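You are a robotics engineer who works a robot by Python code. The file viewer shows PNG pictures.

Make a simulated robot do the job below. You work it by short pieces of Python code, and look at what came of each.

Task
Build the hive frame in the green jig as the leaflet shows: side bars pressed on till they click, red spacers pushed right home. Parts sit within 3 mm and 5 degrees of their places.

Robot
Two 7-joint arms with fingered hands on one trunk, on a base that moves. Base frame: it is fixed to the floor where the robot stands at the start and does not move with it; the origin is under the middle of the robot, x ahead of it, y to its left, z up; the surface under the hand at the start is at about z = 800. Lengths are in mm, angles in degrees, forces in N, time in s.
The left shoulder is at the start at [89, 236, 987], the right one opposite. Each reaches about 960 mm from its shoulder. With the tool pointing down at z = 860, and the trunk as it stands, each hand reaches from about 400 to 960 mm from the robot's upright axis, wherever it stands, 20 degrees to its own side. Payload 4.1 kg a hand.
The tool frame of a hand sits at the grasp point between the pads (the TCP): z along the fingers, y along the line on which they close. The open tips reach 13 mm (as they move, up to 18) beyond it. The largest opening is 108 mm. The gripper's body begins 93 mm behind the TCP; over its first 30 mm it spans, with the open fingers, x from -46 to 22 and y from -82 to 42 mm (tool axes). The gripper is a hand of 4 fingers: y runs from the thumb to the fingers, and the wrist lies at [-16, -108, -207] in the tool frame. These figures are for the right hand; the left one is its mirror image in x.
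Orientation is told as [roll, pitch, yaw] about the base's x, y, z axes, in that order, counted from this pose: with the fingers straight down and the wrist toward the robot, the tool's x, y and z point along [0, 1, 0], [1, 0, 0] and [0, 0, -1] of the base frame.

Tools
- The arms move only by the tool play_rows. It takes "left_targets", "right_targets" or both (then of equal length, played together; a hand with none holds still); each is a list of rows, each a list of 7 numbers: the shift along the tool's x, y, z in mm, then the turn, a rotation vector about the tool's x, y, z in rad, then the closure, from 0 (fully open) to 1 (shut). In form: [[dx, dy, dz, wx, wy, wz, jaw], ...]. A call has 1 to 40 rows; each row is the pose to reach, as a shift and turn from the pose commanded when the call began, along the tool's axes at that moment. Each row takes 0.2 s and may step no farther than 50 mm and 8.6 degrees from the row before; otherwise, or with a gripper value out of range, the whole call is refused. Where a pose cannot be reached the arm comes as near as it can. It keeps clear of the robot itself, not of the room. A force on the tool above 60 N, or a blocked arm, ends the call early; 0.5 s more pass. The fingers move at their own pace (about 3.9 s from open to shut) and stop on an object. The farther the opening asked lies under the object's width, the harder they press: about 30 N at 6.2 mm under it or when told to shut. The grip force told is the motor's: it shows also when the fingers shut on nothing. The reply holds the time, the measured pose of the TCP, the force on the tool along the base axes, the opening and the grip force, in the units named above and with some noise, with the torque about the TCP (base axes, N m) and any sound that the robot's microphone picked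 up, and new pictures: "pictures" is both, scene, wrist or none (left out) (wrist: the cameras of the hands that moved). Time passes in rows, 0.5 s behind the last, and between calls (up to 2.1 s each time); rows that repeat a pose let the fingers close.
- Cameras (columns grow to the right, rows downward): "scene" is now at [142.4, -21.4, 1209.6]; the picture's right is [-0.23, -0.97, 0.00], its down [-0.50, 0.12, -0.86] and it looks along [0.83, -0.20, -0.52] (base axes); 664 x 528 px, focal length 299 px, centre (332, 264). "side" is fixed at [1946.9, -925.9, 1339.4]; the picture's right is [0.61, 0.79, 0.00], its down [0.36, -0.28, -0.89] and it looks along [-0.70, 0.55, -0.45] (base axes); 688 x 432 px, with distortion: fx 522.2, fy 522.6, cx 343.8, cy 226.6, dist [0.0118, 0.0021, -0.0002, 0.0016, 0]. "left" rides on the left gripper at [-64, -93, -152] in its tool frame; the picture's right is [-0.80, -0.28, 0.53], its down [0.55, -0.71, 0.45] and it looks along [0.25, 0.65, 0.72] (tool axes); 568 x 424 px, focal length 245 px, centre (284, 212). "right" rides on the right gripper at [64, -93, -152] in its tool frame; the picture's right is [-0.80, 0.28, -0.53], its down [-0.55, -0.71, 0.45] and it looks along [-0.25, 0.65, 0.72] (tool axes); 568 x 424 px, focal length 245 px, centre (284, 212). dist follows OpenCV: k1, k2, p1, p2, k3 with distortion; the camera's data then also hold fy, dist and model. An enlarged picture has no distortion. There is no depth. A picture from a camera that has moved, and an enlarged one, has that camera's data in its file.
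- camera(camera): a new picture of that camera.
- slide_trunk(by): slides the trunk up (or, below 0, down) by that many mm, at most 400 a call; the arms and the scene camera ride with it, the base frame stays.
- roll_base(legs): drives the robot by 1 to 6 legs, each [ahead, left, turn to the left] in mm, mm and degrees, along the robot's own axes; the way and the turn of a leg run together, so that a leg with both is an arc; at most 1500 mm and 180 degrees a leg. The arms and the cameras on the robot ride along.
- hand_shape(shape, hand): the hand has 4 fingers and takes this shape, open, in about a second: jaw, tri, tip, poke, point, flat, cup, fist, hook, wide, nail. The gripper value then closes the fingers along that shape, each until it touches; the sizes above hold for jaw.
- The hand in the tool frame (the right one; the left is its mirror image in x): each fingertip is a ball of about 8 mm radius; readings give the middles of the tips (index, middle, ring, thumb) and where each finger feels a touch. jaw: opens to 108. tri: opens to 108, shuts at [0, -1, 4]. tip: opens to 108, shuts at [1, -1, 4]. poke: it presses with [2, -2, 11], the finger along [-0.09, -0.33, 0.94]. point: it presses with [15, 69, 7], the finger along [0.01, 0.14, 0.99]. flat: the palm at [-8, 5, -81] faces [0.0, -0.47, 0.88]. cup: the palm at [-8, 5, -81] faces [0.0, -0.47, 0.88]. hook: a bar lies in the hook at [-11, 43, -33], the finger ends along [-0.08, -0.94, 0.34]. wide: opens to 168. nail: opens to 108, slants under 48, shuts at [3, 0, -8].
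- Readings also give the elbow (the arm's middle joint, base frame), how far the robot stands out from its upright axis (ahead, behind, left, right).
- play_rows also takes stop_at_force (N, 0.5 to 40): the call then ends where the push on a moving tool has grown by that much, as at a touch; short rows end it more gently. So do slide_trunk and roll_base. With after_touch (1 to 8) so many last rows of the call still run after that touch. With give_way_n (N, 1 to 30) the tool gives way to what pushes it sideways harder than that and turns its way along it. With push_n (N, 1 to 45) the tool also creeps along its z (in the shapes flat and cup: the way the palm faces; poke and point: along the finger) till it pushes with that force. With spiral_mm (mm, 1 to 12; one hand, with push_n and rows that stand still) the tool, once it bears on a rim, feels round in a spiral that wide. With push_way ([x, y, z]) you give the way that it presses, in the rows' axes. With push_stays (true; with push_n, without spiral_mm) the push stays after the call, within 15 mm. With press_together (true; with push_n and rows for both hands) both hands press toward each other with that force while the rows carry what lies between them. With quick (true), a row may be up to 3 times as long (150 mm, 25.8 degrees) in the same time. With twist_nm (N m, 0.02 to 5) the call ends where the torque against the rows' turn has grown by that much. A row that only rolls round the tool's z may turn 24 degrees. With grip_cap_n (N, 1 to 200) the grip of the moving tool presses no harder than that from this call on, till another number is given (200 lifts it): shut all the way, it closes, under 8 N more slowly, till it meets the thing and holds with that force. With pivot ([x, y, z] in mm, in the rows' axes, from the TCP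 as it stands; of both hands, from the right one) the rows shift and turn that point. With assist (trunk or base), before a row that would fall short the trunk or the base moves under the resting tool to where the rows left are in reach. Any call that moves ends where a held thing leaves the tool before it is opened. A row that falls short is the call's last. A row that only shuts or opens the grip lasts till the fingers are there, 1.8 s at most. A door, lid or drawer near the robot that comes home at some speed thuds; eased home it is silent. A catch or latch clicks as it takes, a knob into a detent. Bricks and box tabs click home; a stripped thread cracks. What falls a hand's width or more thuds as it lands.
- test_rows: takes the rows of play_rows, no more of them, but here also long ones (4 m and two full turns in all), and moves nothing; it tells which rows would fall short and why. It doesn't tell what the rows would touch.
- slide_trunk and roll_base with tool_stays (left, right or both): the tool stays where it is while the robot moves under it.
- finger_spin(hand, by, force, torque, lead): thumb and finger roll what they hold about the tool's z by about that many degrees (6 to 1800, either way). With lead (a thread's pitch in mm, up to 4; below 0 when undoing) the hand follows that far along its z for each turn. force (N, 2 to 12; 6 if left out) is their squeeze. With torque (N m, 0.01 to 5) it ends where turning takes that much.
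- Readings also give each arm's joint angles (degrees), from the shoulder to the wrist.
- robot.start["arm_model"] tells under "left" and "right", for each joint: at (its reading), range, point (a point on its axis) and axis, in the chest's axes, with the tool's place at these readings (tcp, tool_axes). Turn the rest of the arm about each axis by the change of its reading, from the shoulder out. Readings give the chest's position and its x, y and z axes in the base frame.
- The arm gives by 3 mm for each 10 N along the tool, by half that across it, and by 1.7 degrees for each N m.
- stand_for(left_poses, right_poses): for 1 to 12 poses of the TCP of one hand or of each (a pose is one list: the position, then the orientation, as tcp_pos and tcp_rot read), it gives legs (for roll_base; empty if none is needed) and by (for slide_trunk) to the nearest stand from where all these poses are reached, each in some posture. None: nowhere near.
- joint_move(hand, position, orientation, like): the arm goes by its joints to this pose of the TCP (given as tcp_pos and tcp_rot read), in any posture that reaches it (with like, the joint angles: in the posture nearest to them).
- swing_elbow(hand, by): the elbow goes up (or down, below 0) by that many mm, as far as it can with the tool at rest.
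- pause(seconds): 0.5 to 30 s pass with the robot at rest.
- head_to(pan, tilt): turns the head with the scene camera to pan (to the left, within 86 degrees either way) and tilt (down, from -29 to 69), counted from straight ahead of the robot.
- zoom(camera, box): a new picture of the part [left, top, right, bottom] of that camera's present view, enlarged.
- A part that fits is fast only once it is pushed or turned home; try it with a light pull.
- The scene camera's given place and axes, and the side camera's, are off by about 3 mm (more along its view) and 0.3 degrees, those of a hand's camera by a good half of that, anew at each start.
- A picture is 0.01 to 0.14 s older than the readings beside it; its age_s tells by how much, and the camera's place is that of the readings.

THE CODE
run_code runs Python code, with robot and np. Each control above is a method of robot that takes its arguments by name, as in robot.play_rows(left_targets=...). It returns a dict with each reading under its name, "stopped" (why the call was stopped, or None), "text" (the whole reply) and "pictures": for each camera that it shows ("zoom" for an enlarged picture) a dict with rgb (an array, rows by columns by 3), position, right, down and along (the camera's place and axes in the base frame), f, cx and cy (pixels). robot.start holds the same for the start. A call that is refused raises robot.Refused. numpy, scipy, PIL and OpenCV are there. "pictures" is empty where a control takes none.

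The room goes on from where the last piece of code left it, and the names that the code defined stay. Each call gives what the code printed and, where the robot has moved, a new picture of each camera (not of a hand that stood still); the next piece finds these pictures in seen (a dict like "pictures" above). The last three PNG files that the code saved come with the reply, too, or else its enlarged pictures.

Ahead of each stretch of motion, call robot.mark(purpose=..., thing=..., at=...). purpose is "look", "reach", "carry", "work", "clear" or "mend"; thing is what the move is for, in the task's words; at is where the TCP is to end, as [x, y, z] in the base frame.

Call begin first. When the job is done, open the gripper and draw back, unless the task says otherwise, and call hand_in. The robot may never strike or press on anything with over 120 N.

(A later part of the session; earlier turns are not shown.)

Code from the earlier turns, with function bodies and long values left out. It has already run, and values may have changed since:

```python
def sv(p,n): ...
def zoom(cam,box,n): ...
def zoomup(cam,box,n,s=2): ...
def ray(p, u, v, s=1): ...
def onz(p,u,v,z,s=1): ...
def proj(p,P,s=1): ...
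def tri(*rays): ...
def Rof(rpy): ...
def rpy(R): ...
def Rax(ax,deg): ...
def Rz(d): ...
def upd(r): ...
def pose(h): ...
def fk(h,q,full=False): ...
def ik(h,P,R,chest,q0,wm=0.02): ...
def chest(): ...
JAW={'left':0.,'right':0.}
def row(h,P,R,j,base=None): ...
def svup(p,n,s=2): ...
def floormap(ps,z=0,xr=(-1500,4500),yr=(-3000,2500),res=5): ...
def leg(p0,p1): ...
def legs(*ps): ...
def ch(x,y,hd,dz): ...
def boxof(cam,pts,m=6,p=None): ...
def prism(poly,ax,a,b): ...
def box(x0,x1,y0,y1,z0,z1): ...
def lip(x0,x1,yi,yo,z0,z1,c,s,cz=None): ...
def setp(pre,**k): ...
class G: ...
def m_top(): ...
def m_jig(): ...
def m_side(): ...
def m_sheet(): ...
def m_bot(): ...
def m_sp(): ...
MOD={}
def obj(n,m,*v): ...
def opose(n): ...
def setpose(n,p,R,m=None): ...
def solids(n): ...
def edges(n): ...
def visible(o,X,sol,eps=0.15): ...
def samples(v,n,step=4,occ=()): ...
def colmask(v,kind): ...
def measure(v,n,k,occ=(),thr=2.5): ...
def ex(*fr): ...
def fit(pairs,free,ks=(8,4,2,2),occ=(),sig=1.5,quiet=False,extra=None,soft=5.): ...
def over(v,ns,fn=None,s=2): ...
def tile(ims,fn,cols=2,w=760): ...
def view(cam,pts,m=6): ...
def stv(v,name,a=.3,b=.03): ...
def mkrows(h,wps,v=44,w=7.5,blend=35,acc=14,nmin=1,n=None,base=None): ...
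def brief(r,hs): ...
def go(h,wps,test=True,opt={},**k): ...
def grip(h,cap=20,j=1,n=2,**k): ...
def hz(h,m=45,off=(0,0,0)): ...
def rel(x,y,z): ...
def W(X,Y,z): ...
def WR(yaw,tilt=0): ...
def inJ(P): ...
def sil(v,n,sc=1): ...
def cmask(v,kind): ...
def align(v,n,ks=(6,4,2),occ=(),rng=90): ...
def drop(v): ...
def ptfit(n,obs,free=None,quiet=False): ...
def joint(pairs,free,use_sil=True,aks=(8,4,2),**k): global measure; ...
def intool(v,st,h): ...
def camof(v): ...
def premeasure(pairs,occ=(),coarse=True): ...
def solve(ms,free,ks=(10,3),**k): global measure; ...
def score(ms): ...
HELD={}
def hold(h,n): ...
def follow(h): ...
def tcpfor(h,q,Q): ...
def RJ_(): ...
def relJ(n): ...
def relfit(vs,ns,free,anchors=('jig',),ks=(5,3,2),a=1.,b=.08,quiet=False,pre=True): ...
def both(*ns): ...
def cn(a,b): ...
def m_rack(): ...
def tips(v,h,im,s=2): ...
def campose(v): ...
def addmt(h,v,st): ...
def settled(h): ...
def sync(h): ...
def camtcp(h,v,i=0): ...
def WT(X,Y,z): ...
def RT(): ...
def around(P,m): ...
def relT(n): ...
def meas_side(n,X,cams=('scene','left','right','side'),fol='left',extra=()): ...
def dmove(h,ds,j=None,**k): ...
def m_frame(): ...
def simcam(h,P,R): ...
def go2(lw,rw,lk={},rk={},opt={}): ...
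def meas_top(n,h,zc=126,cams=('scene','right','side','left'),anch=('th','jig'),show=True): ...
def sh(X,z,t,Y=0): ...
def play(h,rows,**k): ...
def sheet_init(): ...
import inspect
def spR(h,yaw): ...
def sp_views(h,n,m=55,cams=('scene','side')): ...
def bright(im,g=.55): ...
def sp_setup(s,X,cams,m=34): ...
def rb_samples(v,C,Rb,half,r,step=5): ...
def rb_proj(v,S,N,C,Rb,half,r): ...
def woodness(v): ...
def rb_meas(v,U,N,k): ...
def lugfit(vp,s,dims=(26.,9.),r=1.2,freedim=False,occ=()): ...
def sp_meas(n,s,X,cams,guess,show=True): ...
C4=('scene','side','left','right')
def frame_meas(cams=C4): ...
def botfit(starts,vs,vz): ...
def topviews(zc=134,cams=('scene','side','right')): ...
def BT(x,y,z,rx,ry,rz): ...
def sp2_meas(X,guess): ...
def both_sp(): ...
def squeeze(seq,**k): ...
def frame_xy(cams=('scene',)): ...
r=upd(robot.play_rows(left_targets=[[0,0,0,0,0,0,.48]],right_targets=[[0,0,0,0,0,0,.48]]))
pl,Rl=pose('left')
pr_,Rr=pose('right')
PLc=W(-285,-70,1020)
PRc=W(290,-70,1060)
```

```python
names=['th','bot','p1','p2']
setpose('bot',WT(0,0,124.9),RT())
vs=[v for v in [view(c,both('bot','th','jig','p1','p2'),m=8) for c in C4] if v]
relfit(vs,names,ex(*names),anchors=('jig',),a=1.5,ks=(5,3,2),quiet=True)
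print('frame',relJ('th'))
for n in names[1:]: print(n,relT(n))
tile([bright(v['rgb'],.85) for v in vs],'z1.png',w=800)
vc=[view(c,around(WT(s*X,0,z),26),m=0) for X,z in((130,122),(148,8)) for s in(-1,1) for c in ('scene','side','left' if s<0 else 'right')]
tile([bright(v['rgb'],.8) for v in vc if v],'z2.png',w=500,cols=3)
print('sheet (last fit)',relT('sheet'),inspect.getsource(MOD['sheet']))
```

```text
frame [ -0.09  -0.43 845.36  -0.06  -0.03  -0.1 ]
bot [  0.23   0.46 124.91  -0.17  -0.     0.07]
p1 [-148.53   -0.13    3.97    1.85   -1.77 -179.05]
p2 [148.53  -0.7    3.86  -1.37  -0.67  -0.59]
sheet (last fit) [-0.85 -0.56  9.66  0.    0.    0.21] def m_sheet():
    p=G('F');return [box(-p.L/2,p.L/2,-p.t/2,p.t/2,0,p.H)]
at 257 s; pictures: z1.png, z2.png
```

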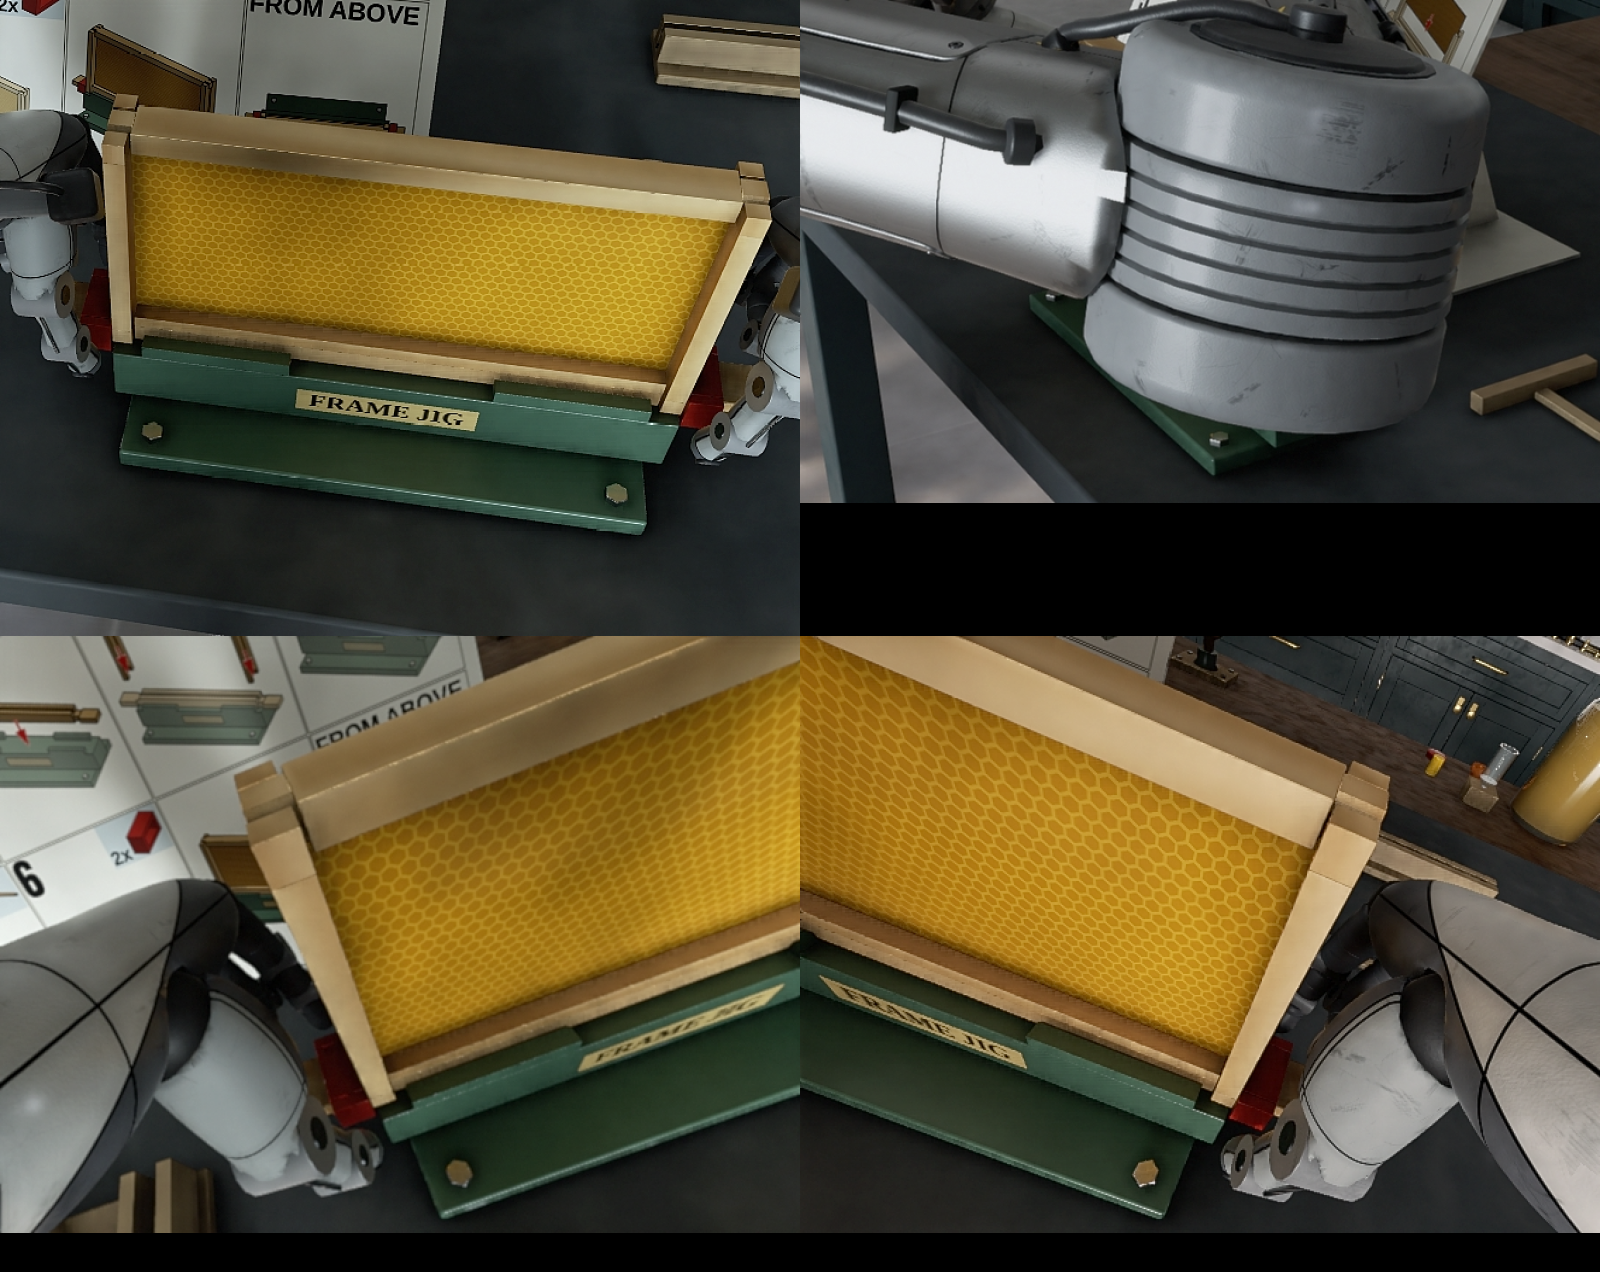

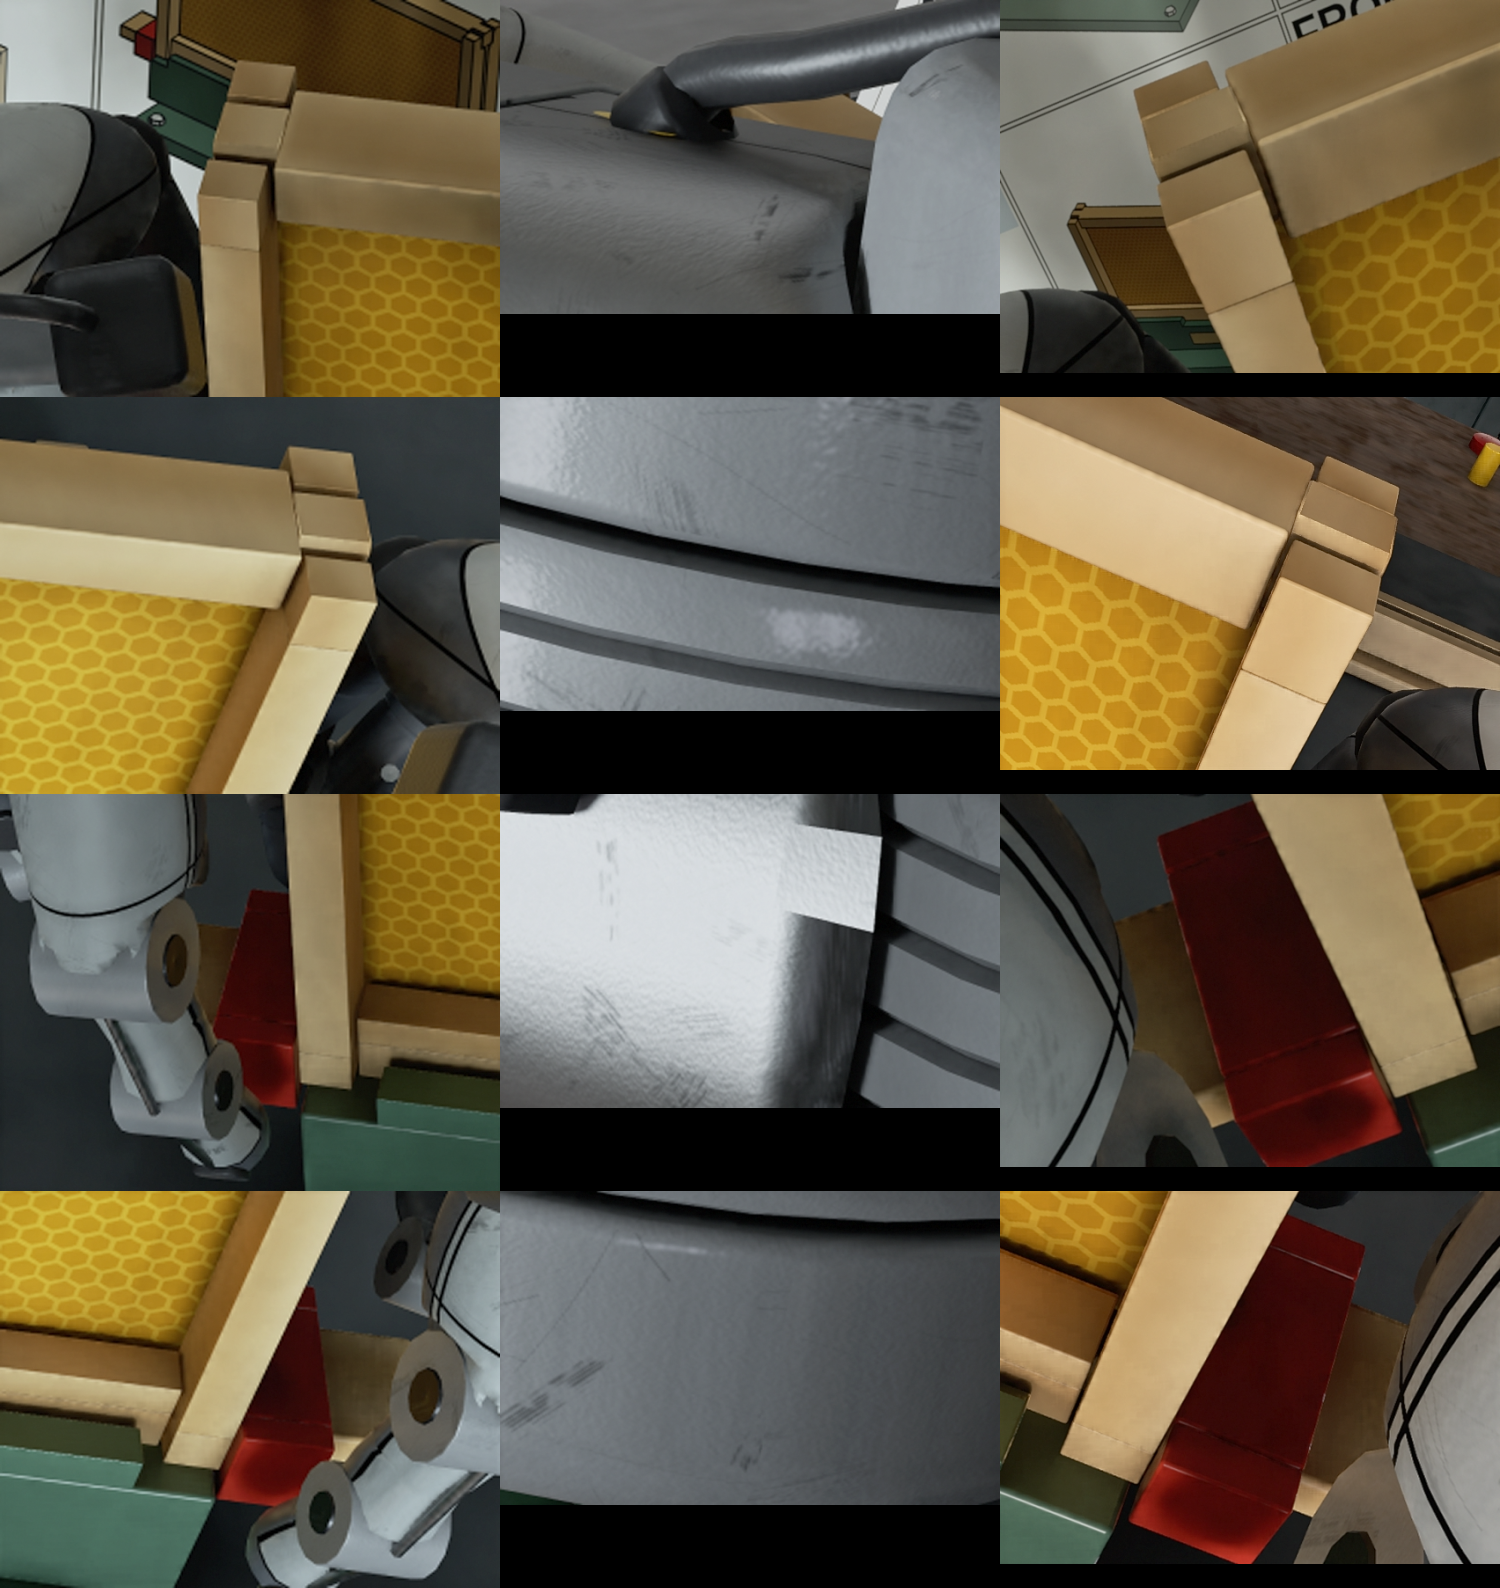

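```python
pl,Rl=pose('left');pr_,Rr=pose('right')
PLc=W(-290,-30,990);PRc=W(290,-70,1060)
r=go2([(pl+RJ_()@np.array([-50,0,50]),Rl,.38),(PLc,WR(-10,-8),.1)],[(pr_+RJ_()@np.array([50,0,50]),Rr,.38),(PRc,Rr,.1)],dict(acc=10),dict(acc=10))
```

```text
t: 259.8 | left_tcp_pos: [772.2, -395.1, 990.6] | left_tcp_rot: [-8.0, -1.1, 75.5] | left_force: [0.1, -0.1, -0.6] | left_moment: [0.01, 0.02, -0.01] | left_grip_width: 98.9 | left_grip_force: 0.0 | left_fingertips: [[0.0, 56.2, 5.2], [8.8, -4.3, -50.7], [27.7, -7.8, -60.0], [7.7, -56.8, 3.8]] | right_tcp_pos: [1344.0, -485.4, 1059.2] | right_tcp_rot: [16.7, -0.2, 83.6] | right_force: [0.0, 0.2, 0.3] | right_moment: [0.03, 0.01, 0.03] | right_grip_width: 99.1 | right_grip_force: 0.0 | right_fingertips: [[-0.1, 56.0, 4.6], [-9.0, -4.3, -51.2], [-27.3, -8.5, -59.9], [-7.6, -56.0, 3.1]] | stopped: None
[-288.8   -30.61  990.6 ] [ 288.65  -71.34 1059.2 ] [58.1, 84.3, -63.0, 139.3, 53.6, -56.2, 70.8] [59.5, 111.2, -57.8, 126.5, -88.1, 42.6, -130.1]
at 260 s; pictures: scene, right, left, side
```

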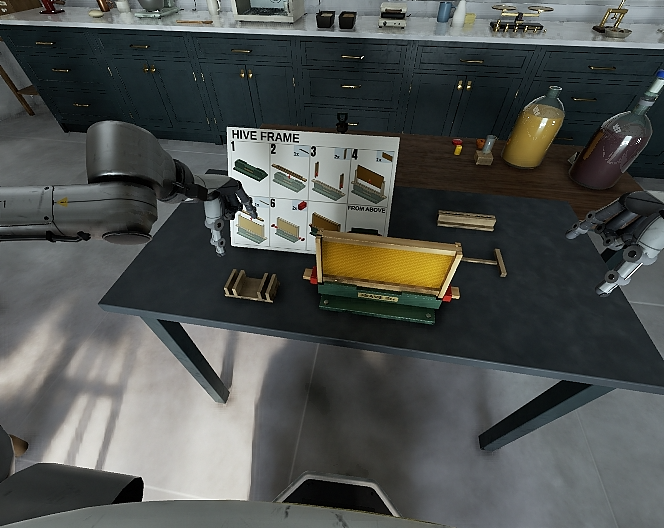

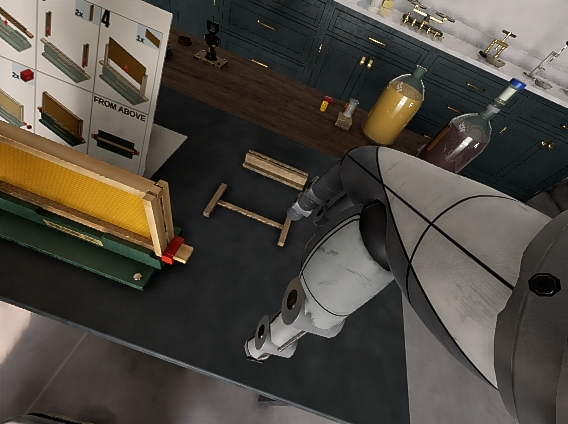

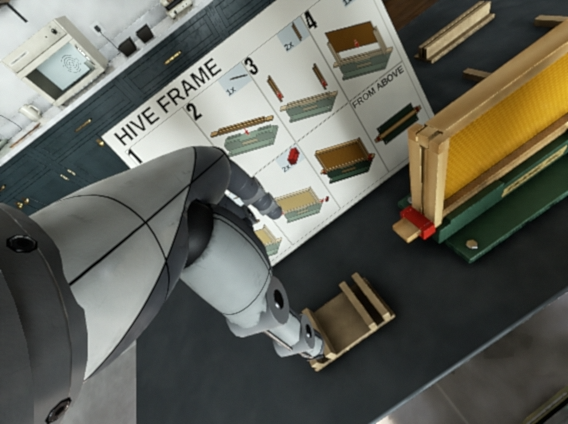

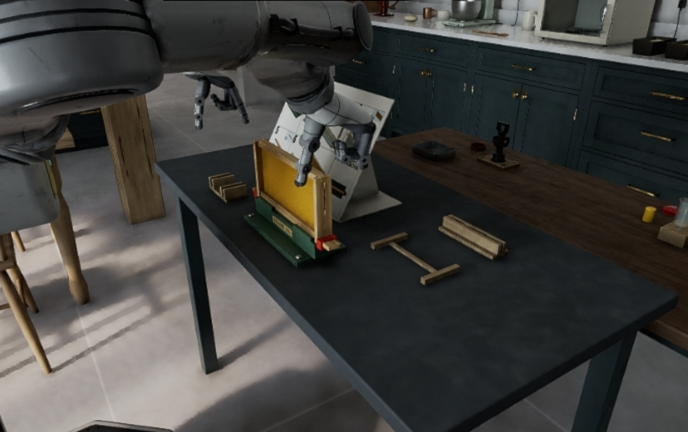

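```python
names=['th','bot','p1','p2']
vs=[v for v in [view(c,both('bot','th','jig','p1','p2'),m=8) for c in C4] if v]
relfit(vs,names,ex(*names),anchors=('jig',),a=1.5,ks=(5,3,2),quiet=True)
vz=[]
for s in(-1,1):
    for v in vs:
        if v['cam']==('right' if s<0 else 'left'): continue
        w=view(v['cam'],around(WT(s*148,0,8),28),m=0)
        if w: w['st']=v['st'];vz.append(w)
fit([(v,n) for v in vz for n in('p1','p2')],ex('p1','p2'),ks=(6,4,3),occ=('th','jig','p1','p2'),quiet=True)
print('frame',relJ('th'))
for n in names[1:]: print(n,relT(n))
tile([bright(v['rgb'],.85) for v in vs],'z1.png',w=800)
tile([bright(v['rgb'],.8) for v in vz],'z2.png',w=560,cols=3)
```

```text
frame [ -0.15  -0.07 845.1    0.16   0.04  -0.09]
bot [  0.33  -0.17 124.9   -1.11   0.01  -0.02]
p1 [-148.64    0.16    3.21    0.87   -0.01  179.93]
p2 [148.81  -0.59   3.31   0.29   0.26  -0.03]
at 260 s; pictures: z1.png, z2.png
```

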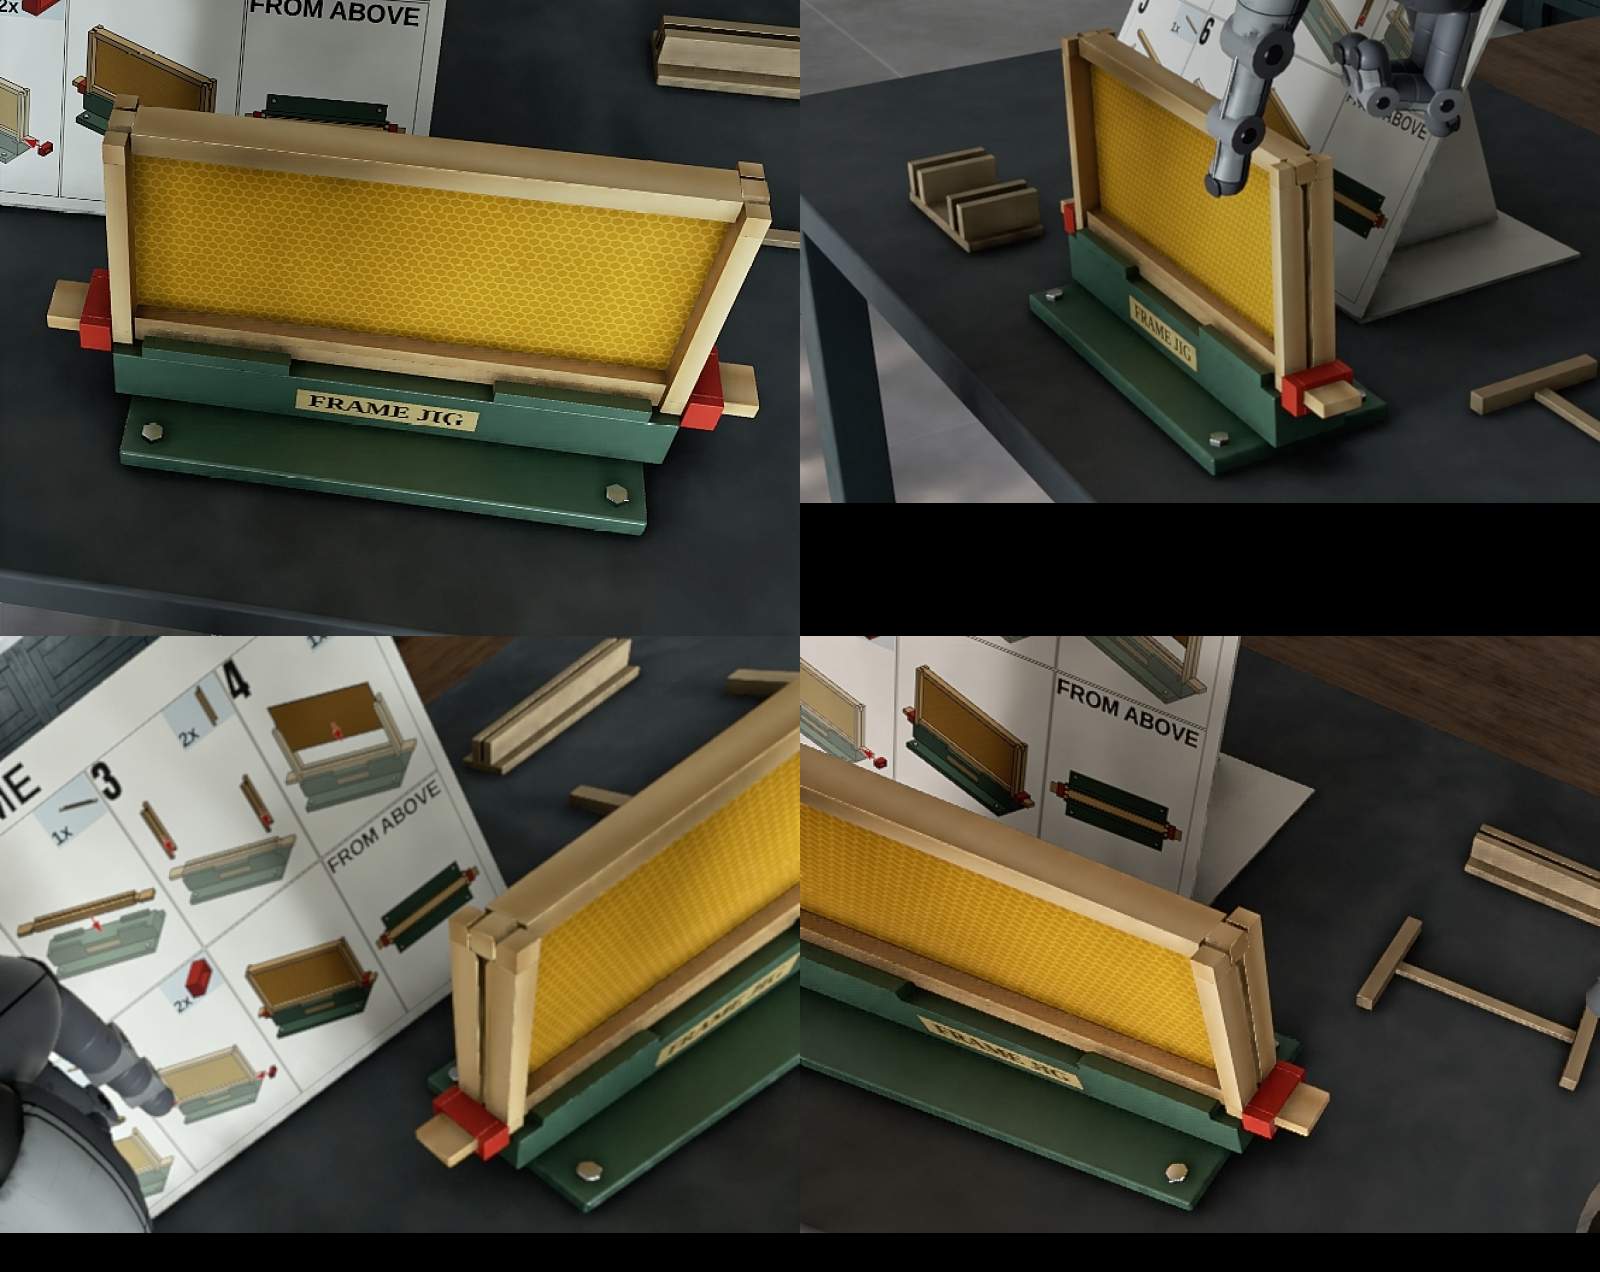

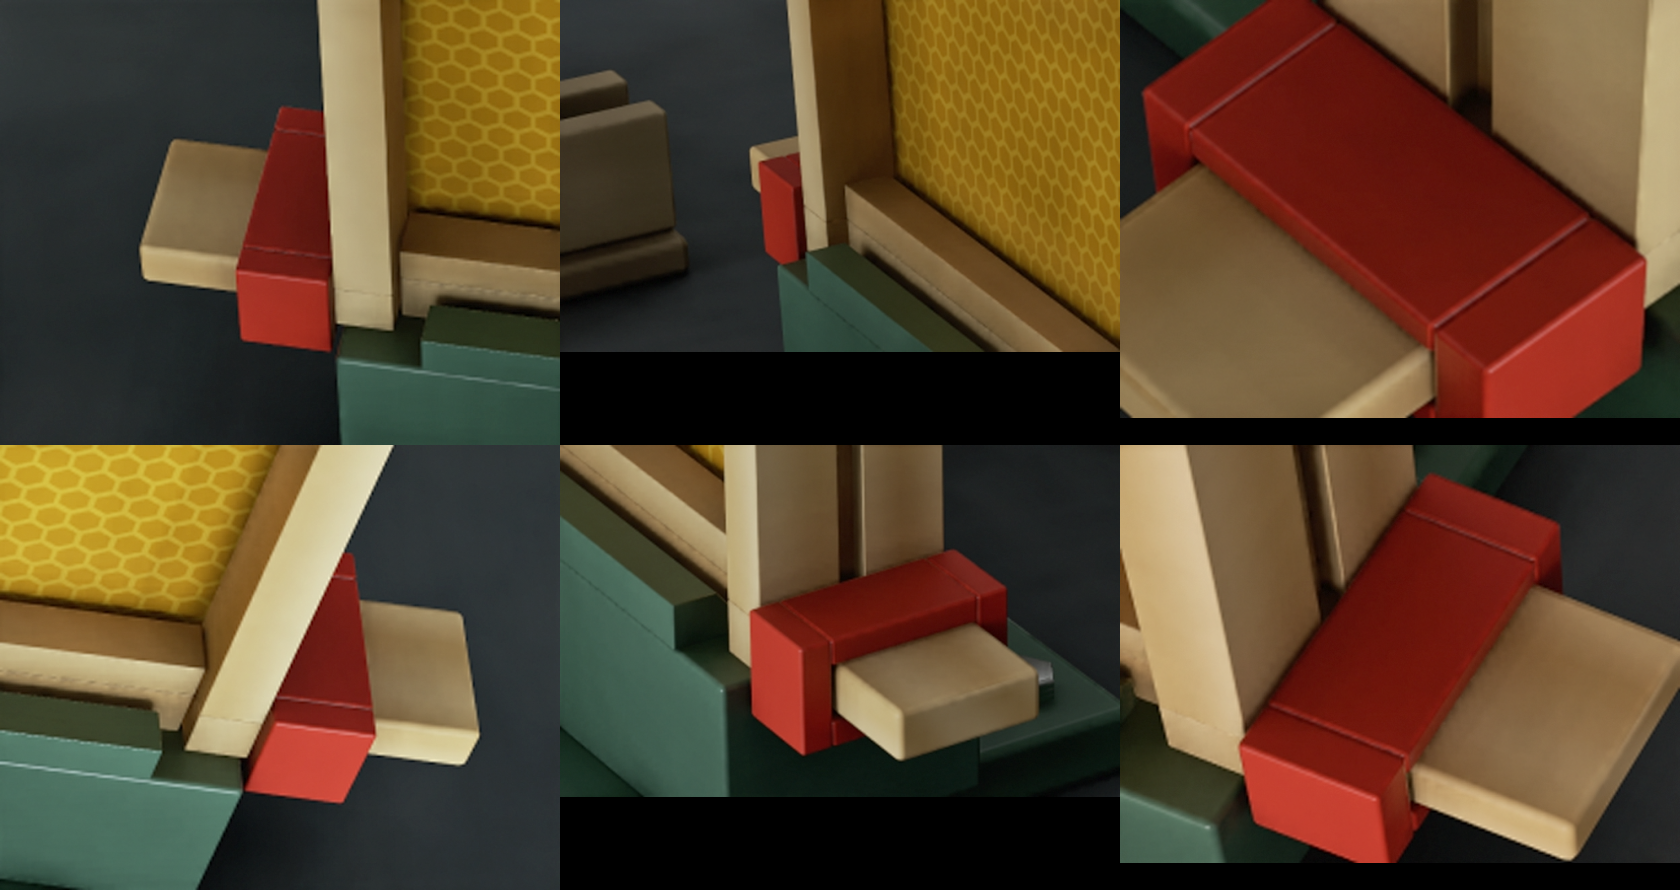

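Request:
hand_in()

```text
Handed in.
```

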